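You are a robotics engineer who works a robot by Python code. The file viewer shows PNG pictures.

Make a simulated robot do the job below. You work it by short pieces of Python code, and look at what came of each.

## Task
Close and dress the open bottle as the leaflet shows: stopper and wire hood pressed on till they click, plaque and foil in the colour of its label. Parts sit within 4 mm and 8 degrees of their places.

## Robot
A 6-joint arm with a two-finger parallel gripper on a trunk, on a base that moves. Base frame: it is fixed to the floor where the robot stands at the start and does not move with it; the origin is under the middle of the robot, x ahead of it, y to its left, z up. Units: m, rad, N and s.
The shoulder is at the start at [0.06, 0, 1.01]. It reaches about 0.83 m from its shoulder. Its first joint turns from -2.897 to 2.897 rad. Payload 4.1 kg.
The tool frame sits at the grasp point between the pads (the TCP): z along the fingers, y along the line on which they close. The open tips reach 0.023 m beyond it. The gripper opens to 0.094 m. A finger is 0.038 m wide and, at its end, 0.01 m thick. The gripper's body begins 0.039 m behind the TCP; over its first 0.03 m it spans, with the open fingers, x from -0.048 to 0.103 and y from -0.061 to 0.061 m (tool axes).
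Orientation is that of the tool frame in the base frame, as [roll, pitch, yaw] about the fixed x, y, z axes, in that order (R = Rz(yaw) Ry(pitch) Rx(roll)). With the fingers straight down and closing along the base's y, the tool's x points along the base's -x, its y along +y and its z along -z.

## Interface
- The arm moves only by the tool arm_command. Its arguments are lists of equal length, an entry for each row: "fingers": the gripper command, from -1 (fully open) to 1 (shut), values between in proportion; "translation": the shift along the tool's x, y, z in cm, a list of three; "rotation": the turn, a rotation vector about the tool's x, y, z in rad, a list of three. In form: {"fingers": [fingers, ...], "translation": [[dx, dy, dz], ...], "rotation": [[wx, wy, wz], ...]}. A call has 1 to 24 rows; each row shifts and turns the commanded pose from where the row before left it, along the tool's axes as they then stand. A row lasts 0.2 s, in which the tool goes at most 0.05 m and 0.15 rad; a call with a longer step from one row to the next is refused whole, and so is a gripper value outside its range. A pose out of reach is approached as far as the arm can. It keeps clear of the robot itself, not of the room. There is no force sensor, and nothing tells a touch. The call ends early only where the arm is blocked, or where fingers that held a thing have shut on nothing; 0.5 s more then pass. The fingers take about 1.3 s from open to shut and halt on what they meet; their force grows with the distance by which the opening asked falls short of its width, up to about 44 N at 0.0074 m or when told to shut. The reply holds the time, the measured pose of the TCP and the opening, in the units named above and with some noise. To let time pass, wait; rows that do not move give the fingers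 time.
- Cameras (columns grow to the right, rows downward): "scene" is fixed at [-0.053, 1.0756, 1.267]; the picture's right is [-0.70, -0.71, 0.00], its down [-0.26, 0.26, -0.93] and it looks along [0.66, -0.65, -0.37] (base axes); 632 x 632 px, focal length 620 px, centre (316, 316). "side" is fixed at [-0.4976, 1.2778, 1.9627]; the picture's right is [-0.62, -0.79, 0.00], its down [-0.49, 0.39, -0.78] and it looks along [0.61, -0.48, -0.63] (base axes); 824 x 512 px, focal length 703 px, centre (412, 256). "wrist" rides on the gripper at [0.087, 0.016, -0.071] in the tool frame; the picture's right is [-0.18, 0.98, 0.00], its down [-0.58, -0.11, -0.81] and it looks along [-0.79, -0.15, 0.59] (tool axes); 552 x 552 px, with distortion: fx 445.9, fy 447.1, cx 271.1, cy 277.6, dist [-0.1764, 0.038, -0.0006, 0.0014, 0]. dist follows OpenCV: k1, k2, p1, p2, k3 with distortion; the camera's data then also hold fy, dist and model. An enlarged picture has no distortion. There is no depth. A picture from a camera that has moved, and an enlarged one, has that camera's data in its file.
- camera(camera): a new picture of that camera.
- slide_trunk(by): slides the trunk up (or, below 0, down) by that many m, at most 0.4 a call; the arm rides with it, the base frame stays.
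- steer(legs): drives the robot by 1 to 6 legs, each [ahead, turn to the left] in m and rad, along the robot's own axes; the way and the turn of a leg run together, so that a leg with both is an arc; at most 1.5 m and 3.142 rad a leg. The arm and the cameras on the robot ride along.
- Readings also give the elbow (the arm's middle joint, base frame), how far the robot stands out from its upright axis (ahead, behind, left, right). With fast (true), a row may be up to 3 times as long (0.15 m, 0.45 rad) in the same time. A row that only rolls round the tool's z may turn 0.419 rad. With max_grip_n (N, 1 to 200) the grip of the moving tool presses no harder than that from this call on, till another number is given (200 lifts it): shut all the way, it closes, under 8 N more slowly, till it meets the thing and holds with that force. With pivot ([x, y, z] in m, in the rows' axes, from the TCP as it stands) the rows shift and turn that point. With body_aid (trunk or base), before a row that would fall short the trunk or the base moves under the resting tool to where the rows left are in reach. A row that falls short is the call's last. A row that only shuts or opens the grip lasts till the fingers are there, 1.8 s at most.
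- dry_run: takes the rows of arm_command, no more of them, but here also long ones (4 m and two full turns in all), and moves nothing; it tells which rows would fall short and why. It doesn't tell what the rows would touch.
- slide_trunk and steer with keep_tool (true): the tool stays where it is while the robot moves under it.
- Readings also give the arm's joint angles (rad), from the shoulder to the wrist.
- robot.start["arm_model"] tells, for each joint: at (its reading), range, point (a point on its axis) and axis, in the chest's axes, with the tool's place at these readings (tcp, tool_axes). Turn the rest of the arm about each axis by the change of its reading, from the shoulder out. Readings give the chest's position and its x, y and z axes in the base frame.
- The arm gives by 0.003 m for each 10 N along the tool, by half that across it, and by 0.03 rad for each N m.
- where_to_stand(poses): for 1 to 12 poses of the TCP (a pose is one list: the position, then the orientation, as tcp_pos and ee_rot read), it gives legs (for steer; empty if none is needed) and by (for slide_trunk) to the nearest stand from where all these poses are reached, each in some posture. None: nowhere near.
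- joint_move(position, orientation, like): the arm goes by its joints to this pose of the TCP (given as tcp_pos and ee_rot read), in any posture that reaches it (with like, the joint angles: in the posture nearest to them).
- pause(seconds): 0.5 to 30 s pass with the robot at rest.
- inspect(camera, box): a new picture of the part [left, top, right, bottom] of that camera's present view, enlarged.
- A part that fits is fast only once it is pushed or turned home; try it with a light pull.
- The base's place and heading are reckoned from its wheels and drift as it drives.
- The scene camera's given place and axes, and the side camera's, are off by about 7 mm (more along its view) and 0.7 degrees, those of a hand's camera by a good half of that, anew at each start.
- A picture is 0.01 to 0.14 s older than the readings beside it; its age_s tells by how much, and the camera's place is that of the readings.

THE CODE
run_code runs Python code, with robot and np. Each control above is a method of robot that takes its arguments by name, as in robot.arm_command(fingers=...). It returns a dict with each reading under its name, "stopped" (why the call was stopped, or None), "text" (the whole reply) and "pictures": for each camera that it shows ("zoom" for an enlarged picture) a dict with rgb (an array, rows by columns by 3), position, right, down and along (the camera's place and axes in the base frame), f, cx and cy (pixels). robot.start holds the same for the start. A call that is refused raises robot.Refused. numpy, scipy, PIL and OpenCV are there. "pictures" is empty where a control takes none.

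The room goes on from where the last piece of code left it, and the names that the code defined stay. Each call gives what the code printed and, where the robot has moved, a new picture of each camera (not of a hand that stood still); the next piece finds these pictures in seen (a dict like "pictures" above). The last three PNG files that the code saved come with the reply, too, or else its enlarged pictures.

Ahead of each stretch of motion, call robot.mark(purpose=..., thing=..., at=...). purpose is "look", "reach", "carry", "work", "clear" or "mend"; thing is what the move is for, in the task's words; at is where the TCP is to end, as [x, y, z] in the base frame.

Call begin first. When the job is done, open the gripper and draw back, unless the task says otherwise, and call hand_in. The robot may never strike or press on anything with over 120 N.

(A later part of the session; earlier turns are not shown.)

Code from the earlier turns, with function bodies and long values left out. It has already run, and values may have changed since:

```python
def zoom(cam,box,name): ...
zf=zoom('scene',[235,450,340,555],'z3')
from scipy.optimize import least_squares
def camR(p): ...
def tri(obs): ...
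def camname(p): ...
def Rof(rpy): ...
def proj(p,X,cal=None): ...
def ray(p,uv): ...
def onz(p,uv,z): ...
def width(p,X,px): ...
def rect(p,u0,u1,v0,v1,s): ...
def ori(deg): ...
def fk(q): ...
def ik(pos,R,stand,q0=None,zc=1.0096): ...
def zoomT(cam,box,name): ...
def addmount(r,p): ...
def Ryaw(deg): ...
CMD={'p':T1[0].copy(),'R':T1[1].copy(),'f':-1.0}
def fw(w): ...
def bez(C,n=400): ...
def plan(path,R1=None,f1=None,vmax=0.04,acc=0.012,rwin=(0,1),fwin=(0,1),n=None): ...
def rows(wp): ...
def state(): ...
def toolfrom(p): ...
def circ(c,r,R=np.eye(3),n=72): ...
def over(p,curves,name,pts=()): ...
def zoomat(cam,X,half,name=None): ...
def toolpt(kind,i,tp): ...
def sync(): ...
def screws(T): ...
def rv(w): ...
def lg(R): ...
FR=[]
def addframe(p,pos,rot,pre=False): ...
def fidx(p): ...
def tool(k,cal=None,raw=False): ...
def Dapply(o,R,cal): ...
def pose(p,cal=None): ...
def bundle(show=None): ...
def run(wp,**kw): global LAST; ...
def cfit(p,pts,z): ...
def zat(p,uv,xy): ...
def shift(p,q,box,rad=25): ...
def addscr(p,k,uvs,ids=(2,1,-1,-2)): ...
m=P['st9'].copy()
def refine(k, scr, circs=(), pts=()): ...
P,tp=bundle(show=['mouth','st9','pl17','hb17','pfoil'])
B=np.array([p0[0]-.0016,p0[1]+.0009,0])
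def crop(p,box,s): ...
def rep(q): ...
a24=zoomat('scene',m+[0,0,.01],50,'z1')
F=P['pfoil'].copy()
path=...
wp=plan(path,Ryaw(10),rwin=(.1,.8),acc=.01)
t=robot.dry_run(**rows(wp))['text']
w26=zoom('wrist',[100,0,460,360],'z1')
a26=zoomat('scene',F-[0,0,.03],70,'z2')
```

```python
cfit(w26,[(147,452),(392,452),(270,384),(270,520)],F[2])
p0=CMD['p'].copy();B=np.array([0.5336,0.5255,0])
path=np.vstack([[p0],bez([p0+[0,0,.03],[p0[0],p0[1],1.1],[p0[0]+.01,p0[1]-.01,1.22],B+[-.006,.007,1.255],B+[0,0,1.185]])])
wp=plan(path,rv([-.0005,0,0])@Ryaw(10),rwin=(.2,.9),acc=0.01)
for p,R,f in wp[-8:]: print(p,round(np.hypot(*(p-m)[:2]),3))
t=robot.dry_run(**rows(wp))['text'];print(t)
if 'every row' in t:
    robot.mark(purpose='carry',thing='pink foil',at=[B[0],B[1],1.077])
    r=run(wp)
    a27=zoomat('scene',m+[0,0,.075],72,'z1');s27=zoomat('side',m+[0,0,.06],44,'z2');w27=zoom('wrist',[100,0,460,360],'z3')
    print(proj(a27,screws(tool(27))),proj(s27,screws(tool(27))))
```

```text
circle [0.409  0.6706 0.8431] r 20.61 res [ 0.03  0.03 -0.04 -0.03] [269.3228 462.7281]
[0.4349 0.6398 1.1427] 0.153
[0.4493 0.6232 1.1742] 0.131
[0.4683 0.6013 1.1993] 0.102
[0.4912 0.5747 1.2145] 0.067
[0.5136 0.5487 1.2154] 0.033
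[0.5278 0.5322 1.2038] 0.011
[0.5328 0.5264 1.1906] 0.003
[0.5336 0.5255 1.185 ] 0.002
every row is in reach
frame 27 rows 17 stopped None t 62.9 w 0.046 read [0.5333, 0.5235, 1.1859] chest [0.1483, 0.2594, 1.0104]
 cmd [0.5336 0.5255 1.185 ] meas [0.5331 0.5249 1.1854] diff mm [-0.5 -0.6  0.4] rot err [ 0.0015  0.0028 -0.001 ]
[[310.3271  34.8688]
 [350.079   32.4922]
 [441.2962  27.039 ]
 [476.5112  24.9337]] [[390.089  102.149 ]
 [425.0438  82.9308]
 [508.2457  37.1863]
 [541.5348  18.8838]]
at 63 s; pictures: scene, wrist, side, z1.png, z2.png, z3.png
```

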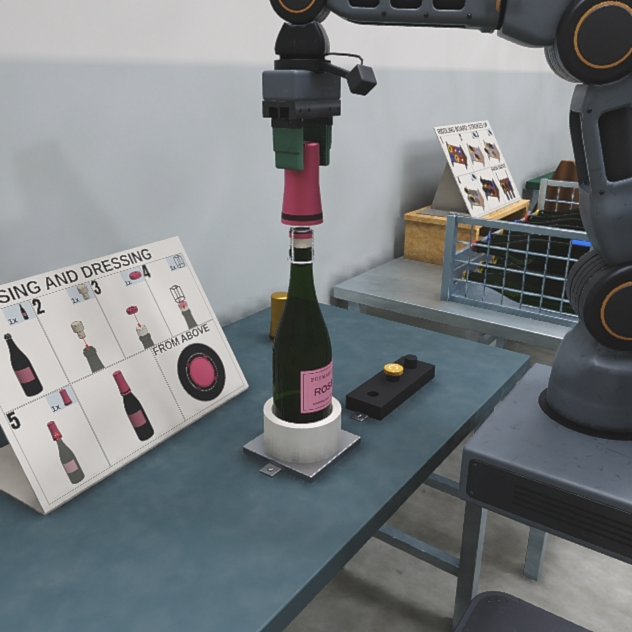

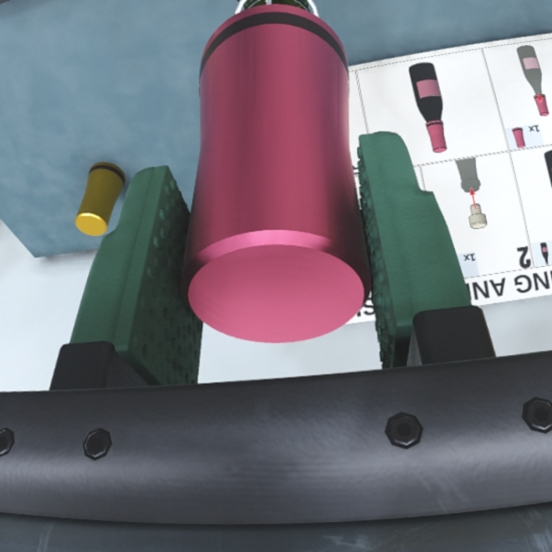

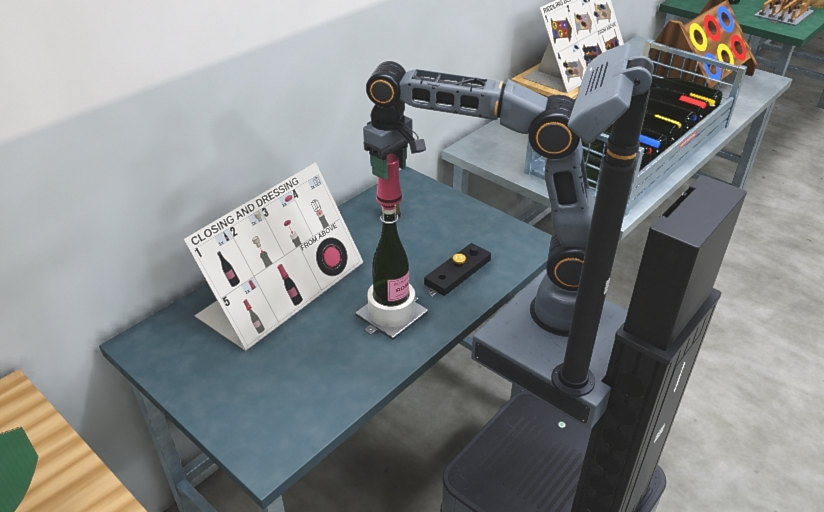

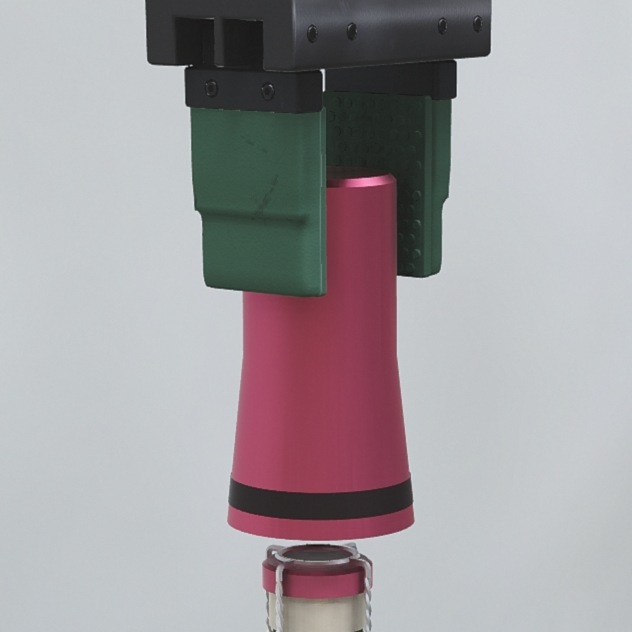

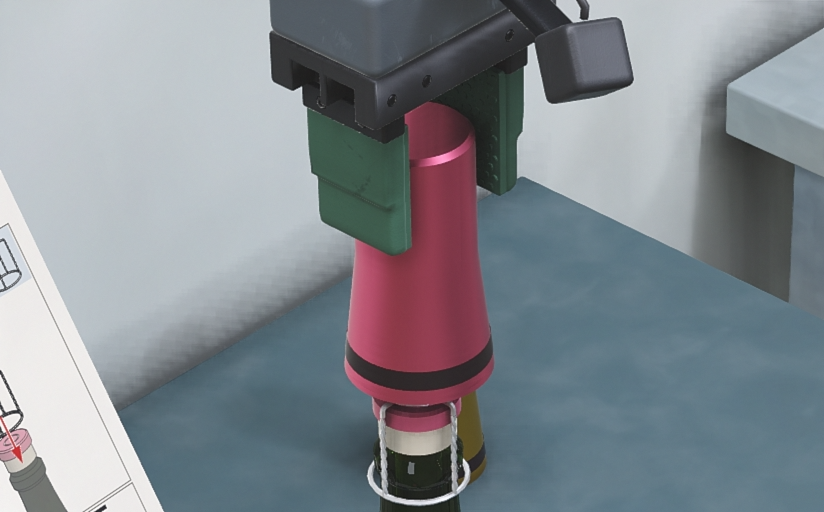

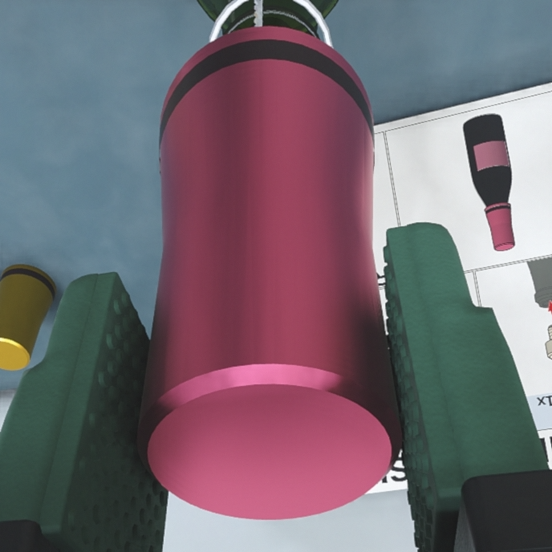

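```python
HB=np.array([0.5357,0.5256,1.0401])
refine(27,[(a27,(2,1,-1,-2),[(312,33),(352,31),(443,25.5),(478,23.5)]),(s27,(2,1,-1),[(391.5,101),(426.5,81.5),(509.5,36)])],[(w27,HB,.0189,[(214.5,36),(327,38)])])
def fitc(obs,c0,rad):
    def res(x):
        r=[]
        for p,uvs in obs:
            E=proj(p,circ(x[:3],x[3],n=1440))
            for uv in uvs:
                i=np.argmin(np.linalg.norm(E[:-1]-uv,axis=1));t=E[i+1]-E[i];t/=np.linalg.norm(t);d=np.array(uv)-E[i];r.append(t[0]*d[1]-t[1]*d[0])
        return np.array(r+[(x[3]-rad)/.0005])
    s=least_squares(res,np.r_[c0,rad],x_scale=.001,diff_step=1e-5);print('fit',s.x,np.round(s.fun,1));return s.x[:3]
fb=fitc([(a27,[(227,520),(415,520),(321,540)]),(s27,[(344,361),(495,361),(419.5,404.5)]),(w27,[(268,26)])],[.535,.525,1.093],.028)
ft=fitc([(w27,[(147,452),(392,452),(270,384),(270,519.5)]),(a27,[(390,173)]),(s27,[(471,130),(415,160)])],[.535,.525,1.194],.0204)
print('offset',HB-fb,HB-ft)
cs=[circ(fb,.028),circ(ft,.0204),circ(HB,.0189),circ(HB+[0,0,.042],.012)]
over(a27,cs,'z1');over(s27,cs,'z2')
wl=zoom('wrist',[380,55,485,160],'z3')
```

```text
refine [ 0.  -2.6  1.  -0.6  0.4 -0.6 -0.6  1.  -0.2 -0.9  1.   0.4  0.3  0.5
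  0.   0.1  0.1 -0.   0.3 -0.2  0.2 -0.1  0.1  0.2  0.3 -0.2 -1.1 -0.3] [0.5329 0.5242 1.1858]
fit [0.5349 0.5248 1.0934 0.0285] [ 0.  -0.2  0.3  0.4  0.5 -0.5  0.2  1. ]
fit [0.5346 0.5246 1.1952 0.0204] [ 0.1  0.2 -0.7 -0.5  0.1  0.5  0.6  0.1]
offset [ 0.0008  0.0008 -0.0533] [ 0.0011  0.001  -0.1551]
at 63 s; pictures: z1.png, z2.png, z3.png
```

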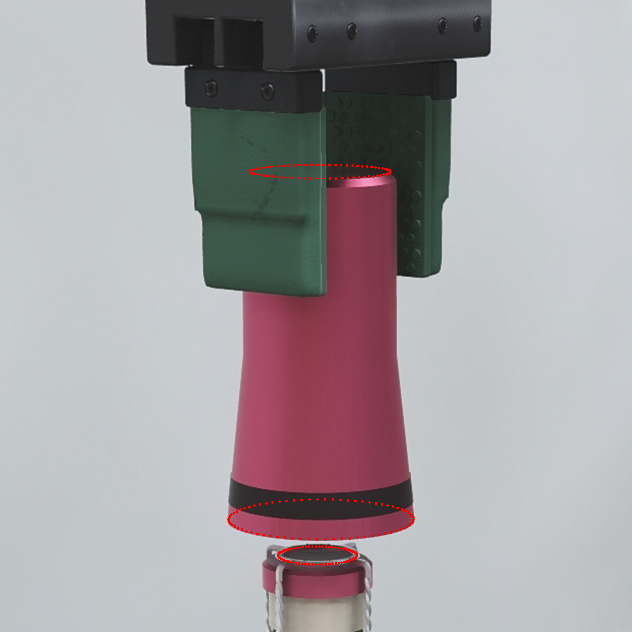

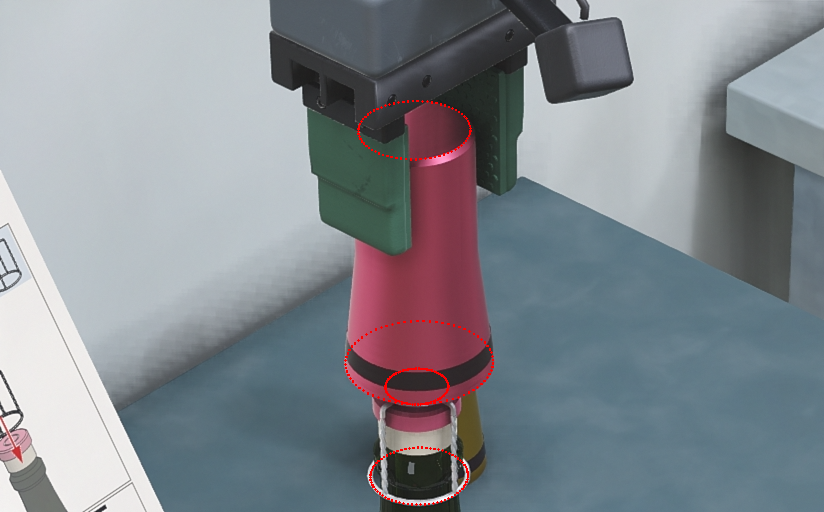

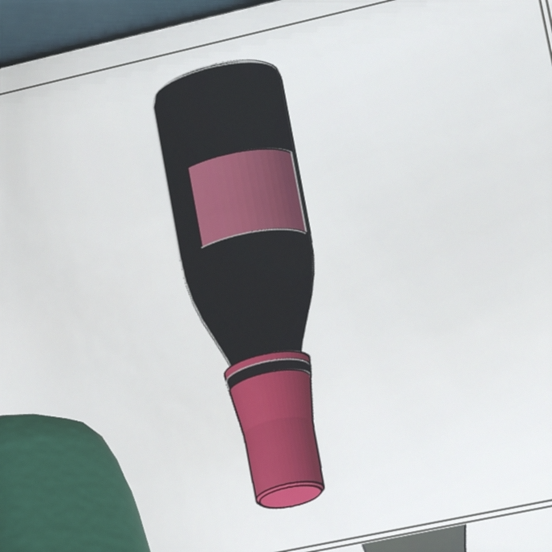

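```python
p0=CMD['p'].copy();B=np.array([0.5342,0.5258,0])
r=run([(B+[0,0,z],CMD['R'],1.0) for z in (1.180,1.170,1.156,1.142,1.130,1.119,1.108,1.098,1.089,1.082,1.077,1.0745)])
a28=zoomat('scene',m-[0,0,.02],72,'z1');s28=zoomat('side',m-[0,0,.03],44,'z2');w28=zoom('wrist',[100,0,460,360],'z3')
c0=np.array([HB[0],HB[1],1.0852])
cs=[circ(c0-[0,0,.1018],.0285),circ(c0,.0204)]
over(a28,cs,'z1');over(s28,cs,'z2');print(r['chest axes'],shift(w27,w28,(150,350,390,525)))
```

```text
frame 28 rows 12 stopped None t 65.6 w 0.046 read [0.5347, 0.5249, 1.076] chest [0.1482, 0.2594, 1.0104]
 cmd [0.5342 0.5258 1.0745] meas [0.5336 0.5255 1.0757] diff mm [-0.6 -0.3  1.2] rot err [ 0.0022  0.002  -0.0002]
[[0.98, 0.1991, 0.0001], [-0.1991, 0.98, -0.0001], [-0.0001, 0.0, 1.0]] (np.float64(-0.1), np.float64(0.0), 0.97)
at 66 s; pictures: scene, wrist, side, z3.png, z1.png, z2.png
```

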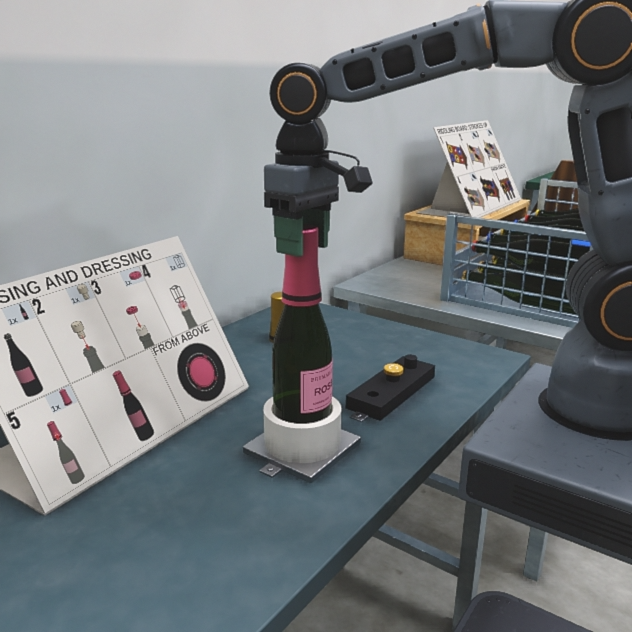

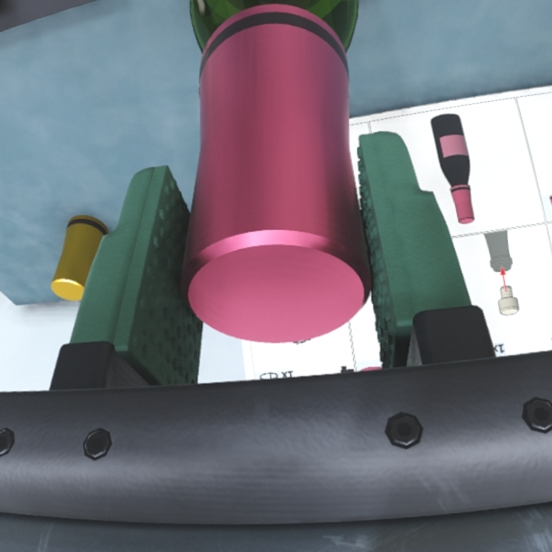

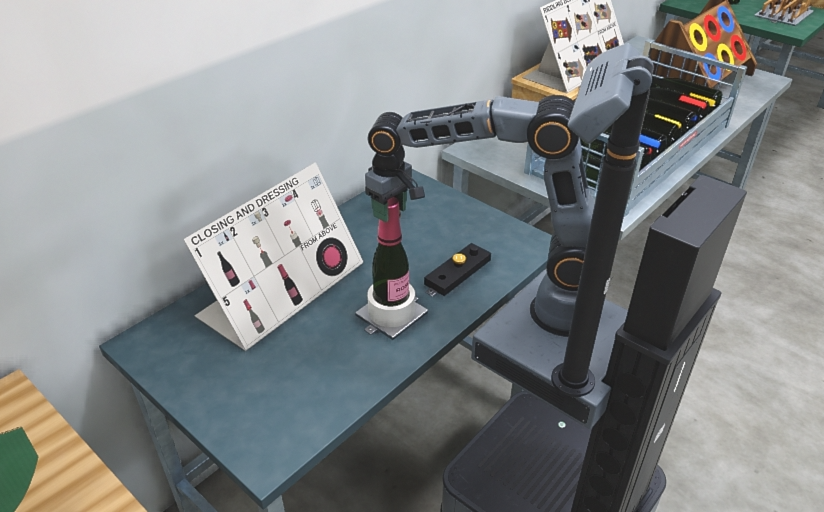

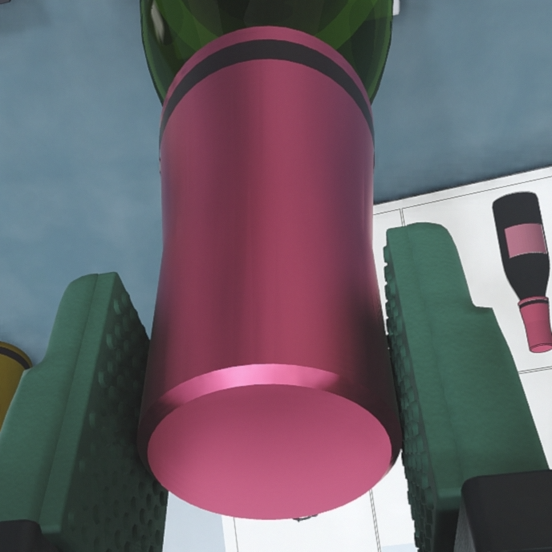

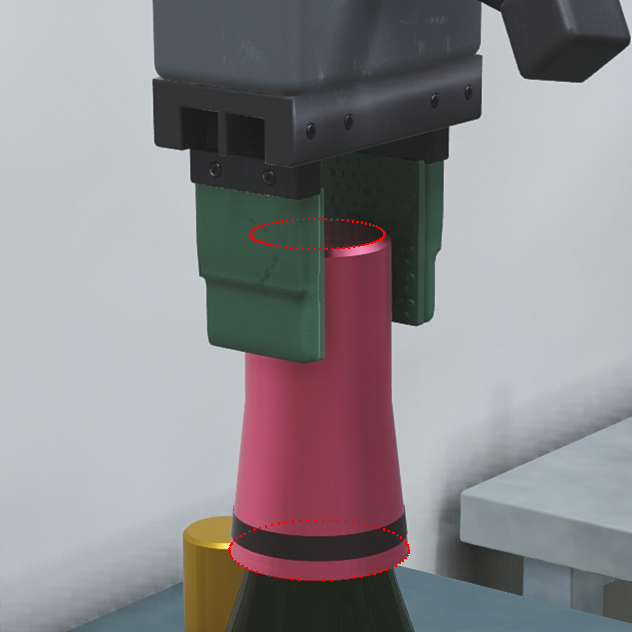

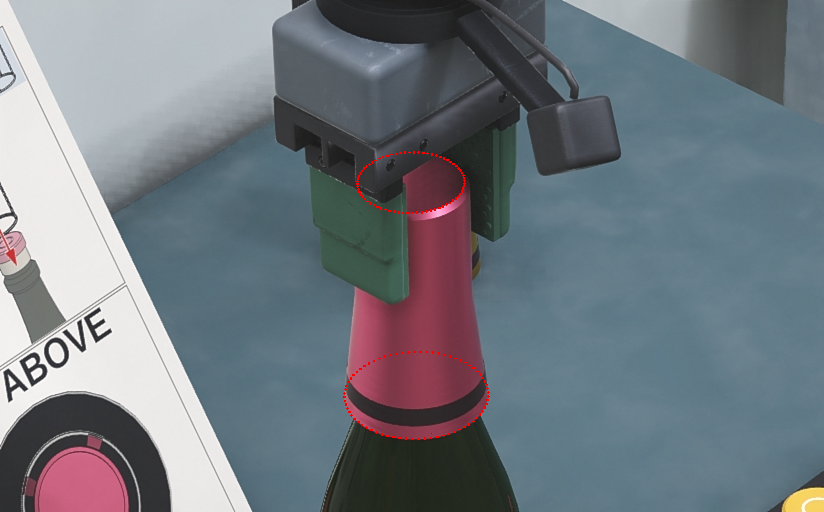

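```python
E=np.array([0.44,0.48,1.16])
robot.mark(purpose='clear',thing='pink foil',at=E.tolist())
wp=[(CMD['p'].copy(),CMD['R'],fw(.07))]
CMDf=CMD['f'];CMD['f']=fw(.07)
wp+=plan(np.vstack([[CMD['p']],bez([B+[0,0,1.11],B+[0,0,1.16],E])]),None,-1.0,fwin=(0,.4),acc=.01)
r=run(wp,max_grip_n=200)
a29=zoomat('scene',m-[0,0,.02],72,'z1');s29=zoomat('side',m-[0,0,.03],44,'z2')
over(a29,cs,'z1');over(s29,cs,'z2');print(shift(a28,a29,(222,480,420,590)))
z=zoom('scene',[180,210,470,500],'z3')
```

```text
frame 29 rows 9 stopped None t 68.4 w 0.0936 read [0.4403, 0.4789, 1.1613] chest [0.1483, 0.2594, 1.0104]
 cmd [0.44 0.48 1.16] meas [0.4394 0.4787 1.1613] diff mm [-0.6 -1.3  1.3] rot err [ 0.0017  0.0014 -0.0007]
(np.float64(0.2), np.float64(-0.2), 1.0)
at 68 s; pictures: scene, wrist, side, z1.png, z2.png, z3.png
```

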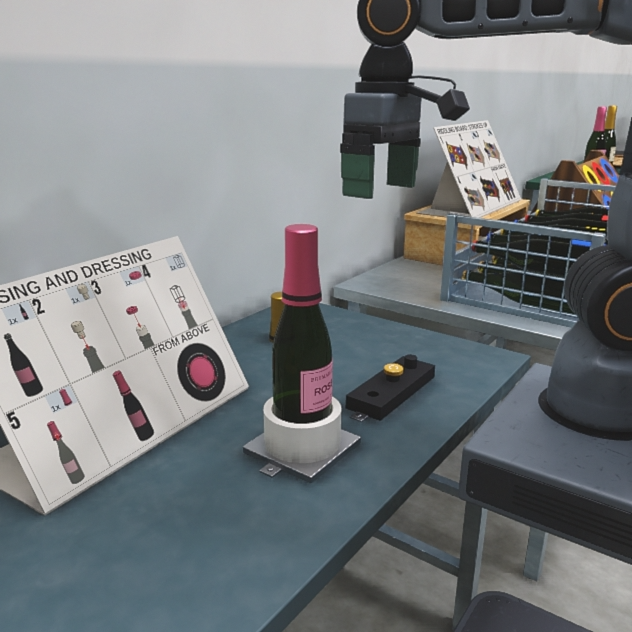

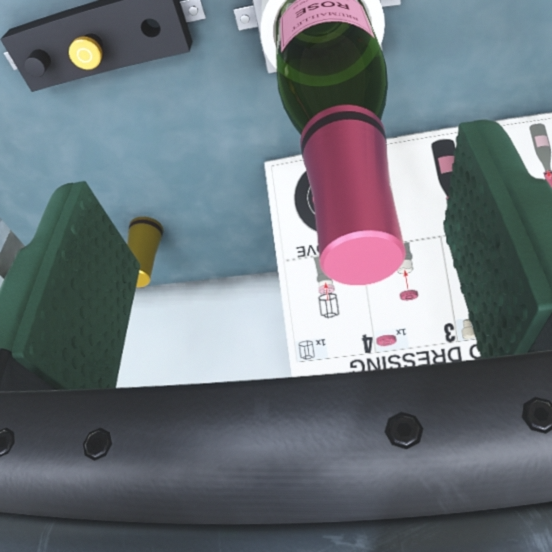

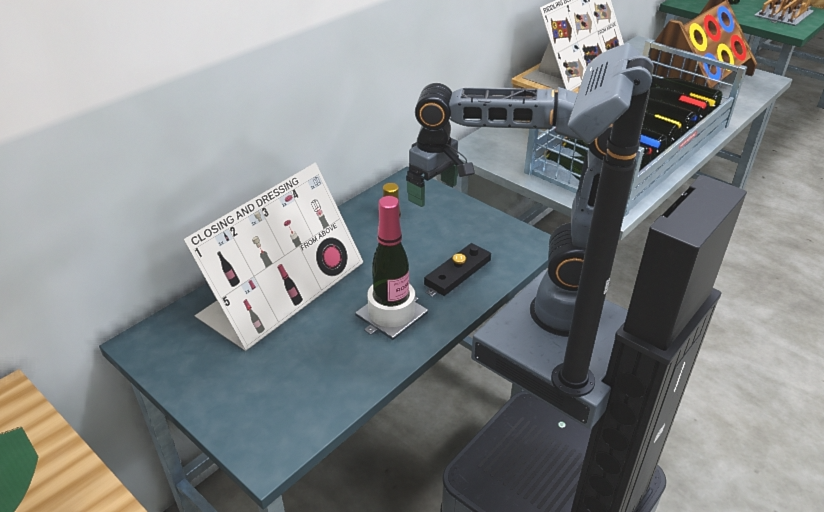

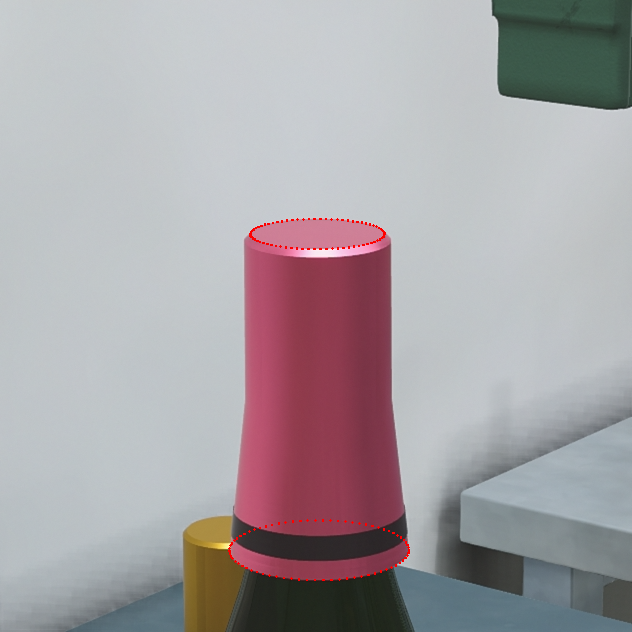

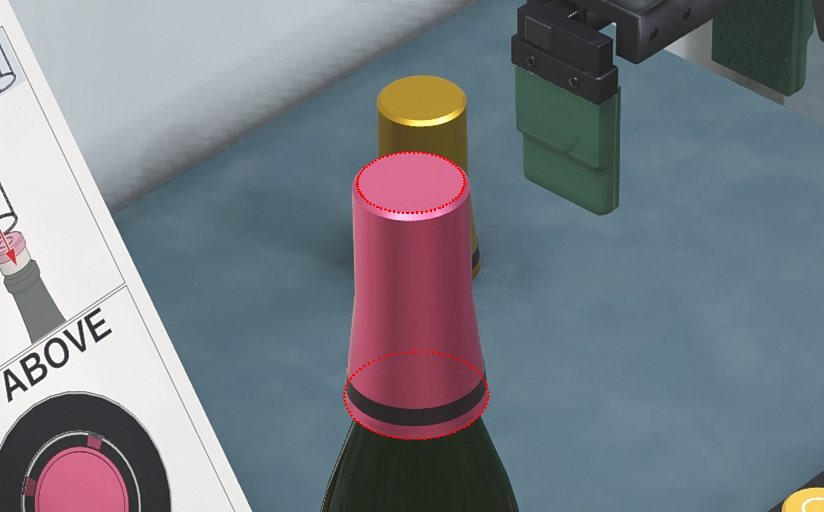

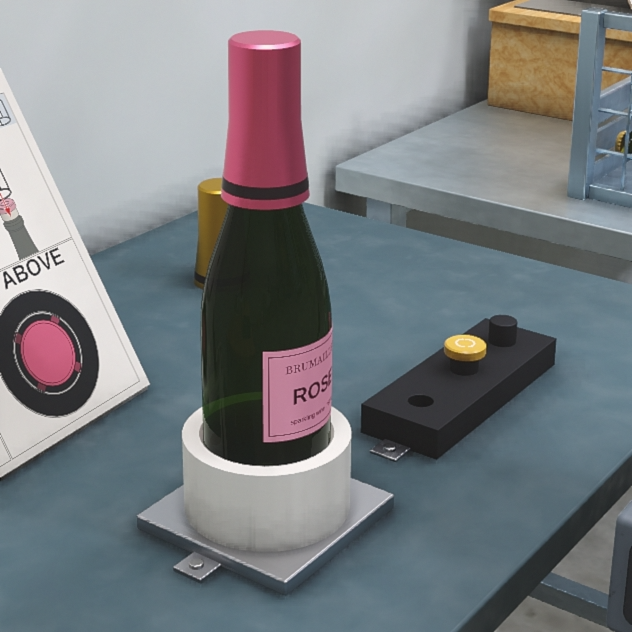

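Request:
hand_in()

```text
Handed in.
```

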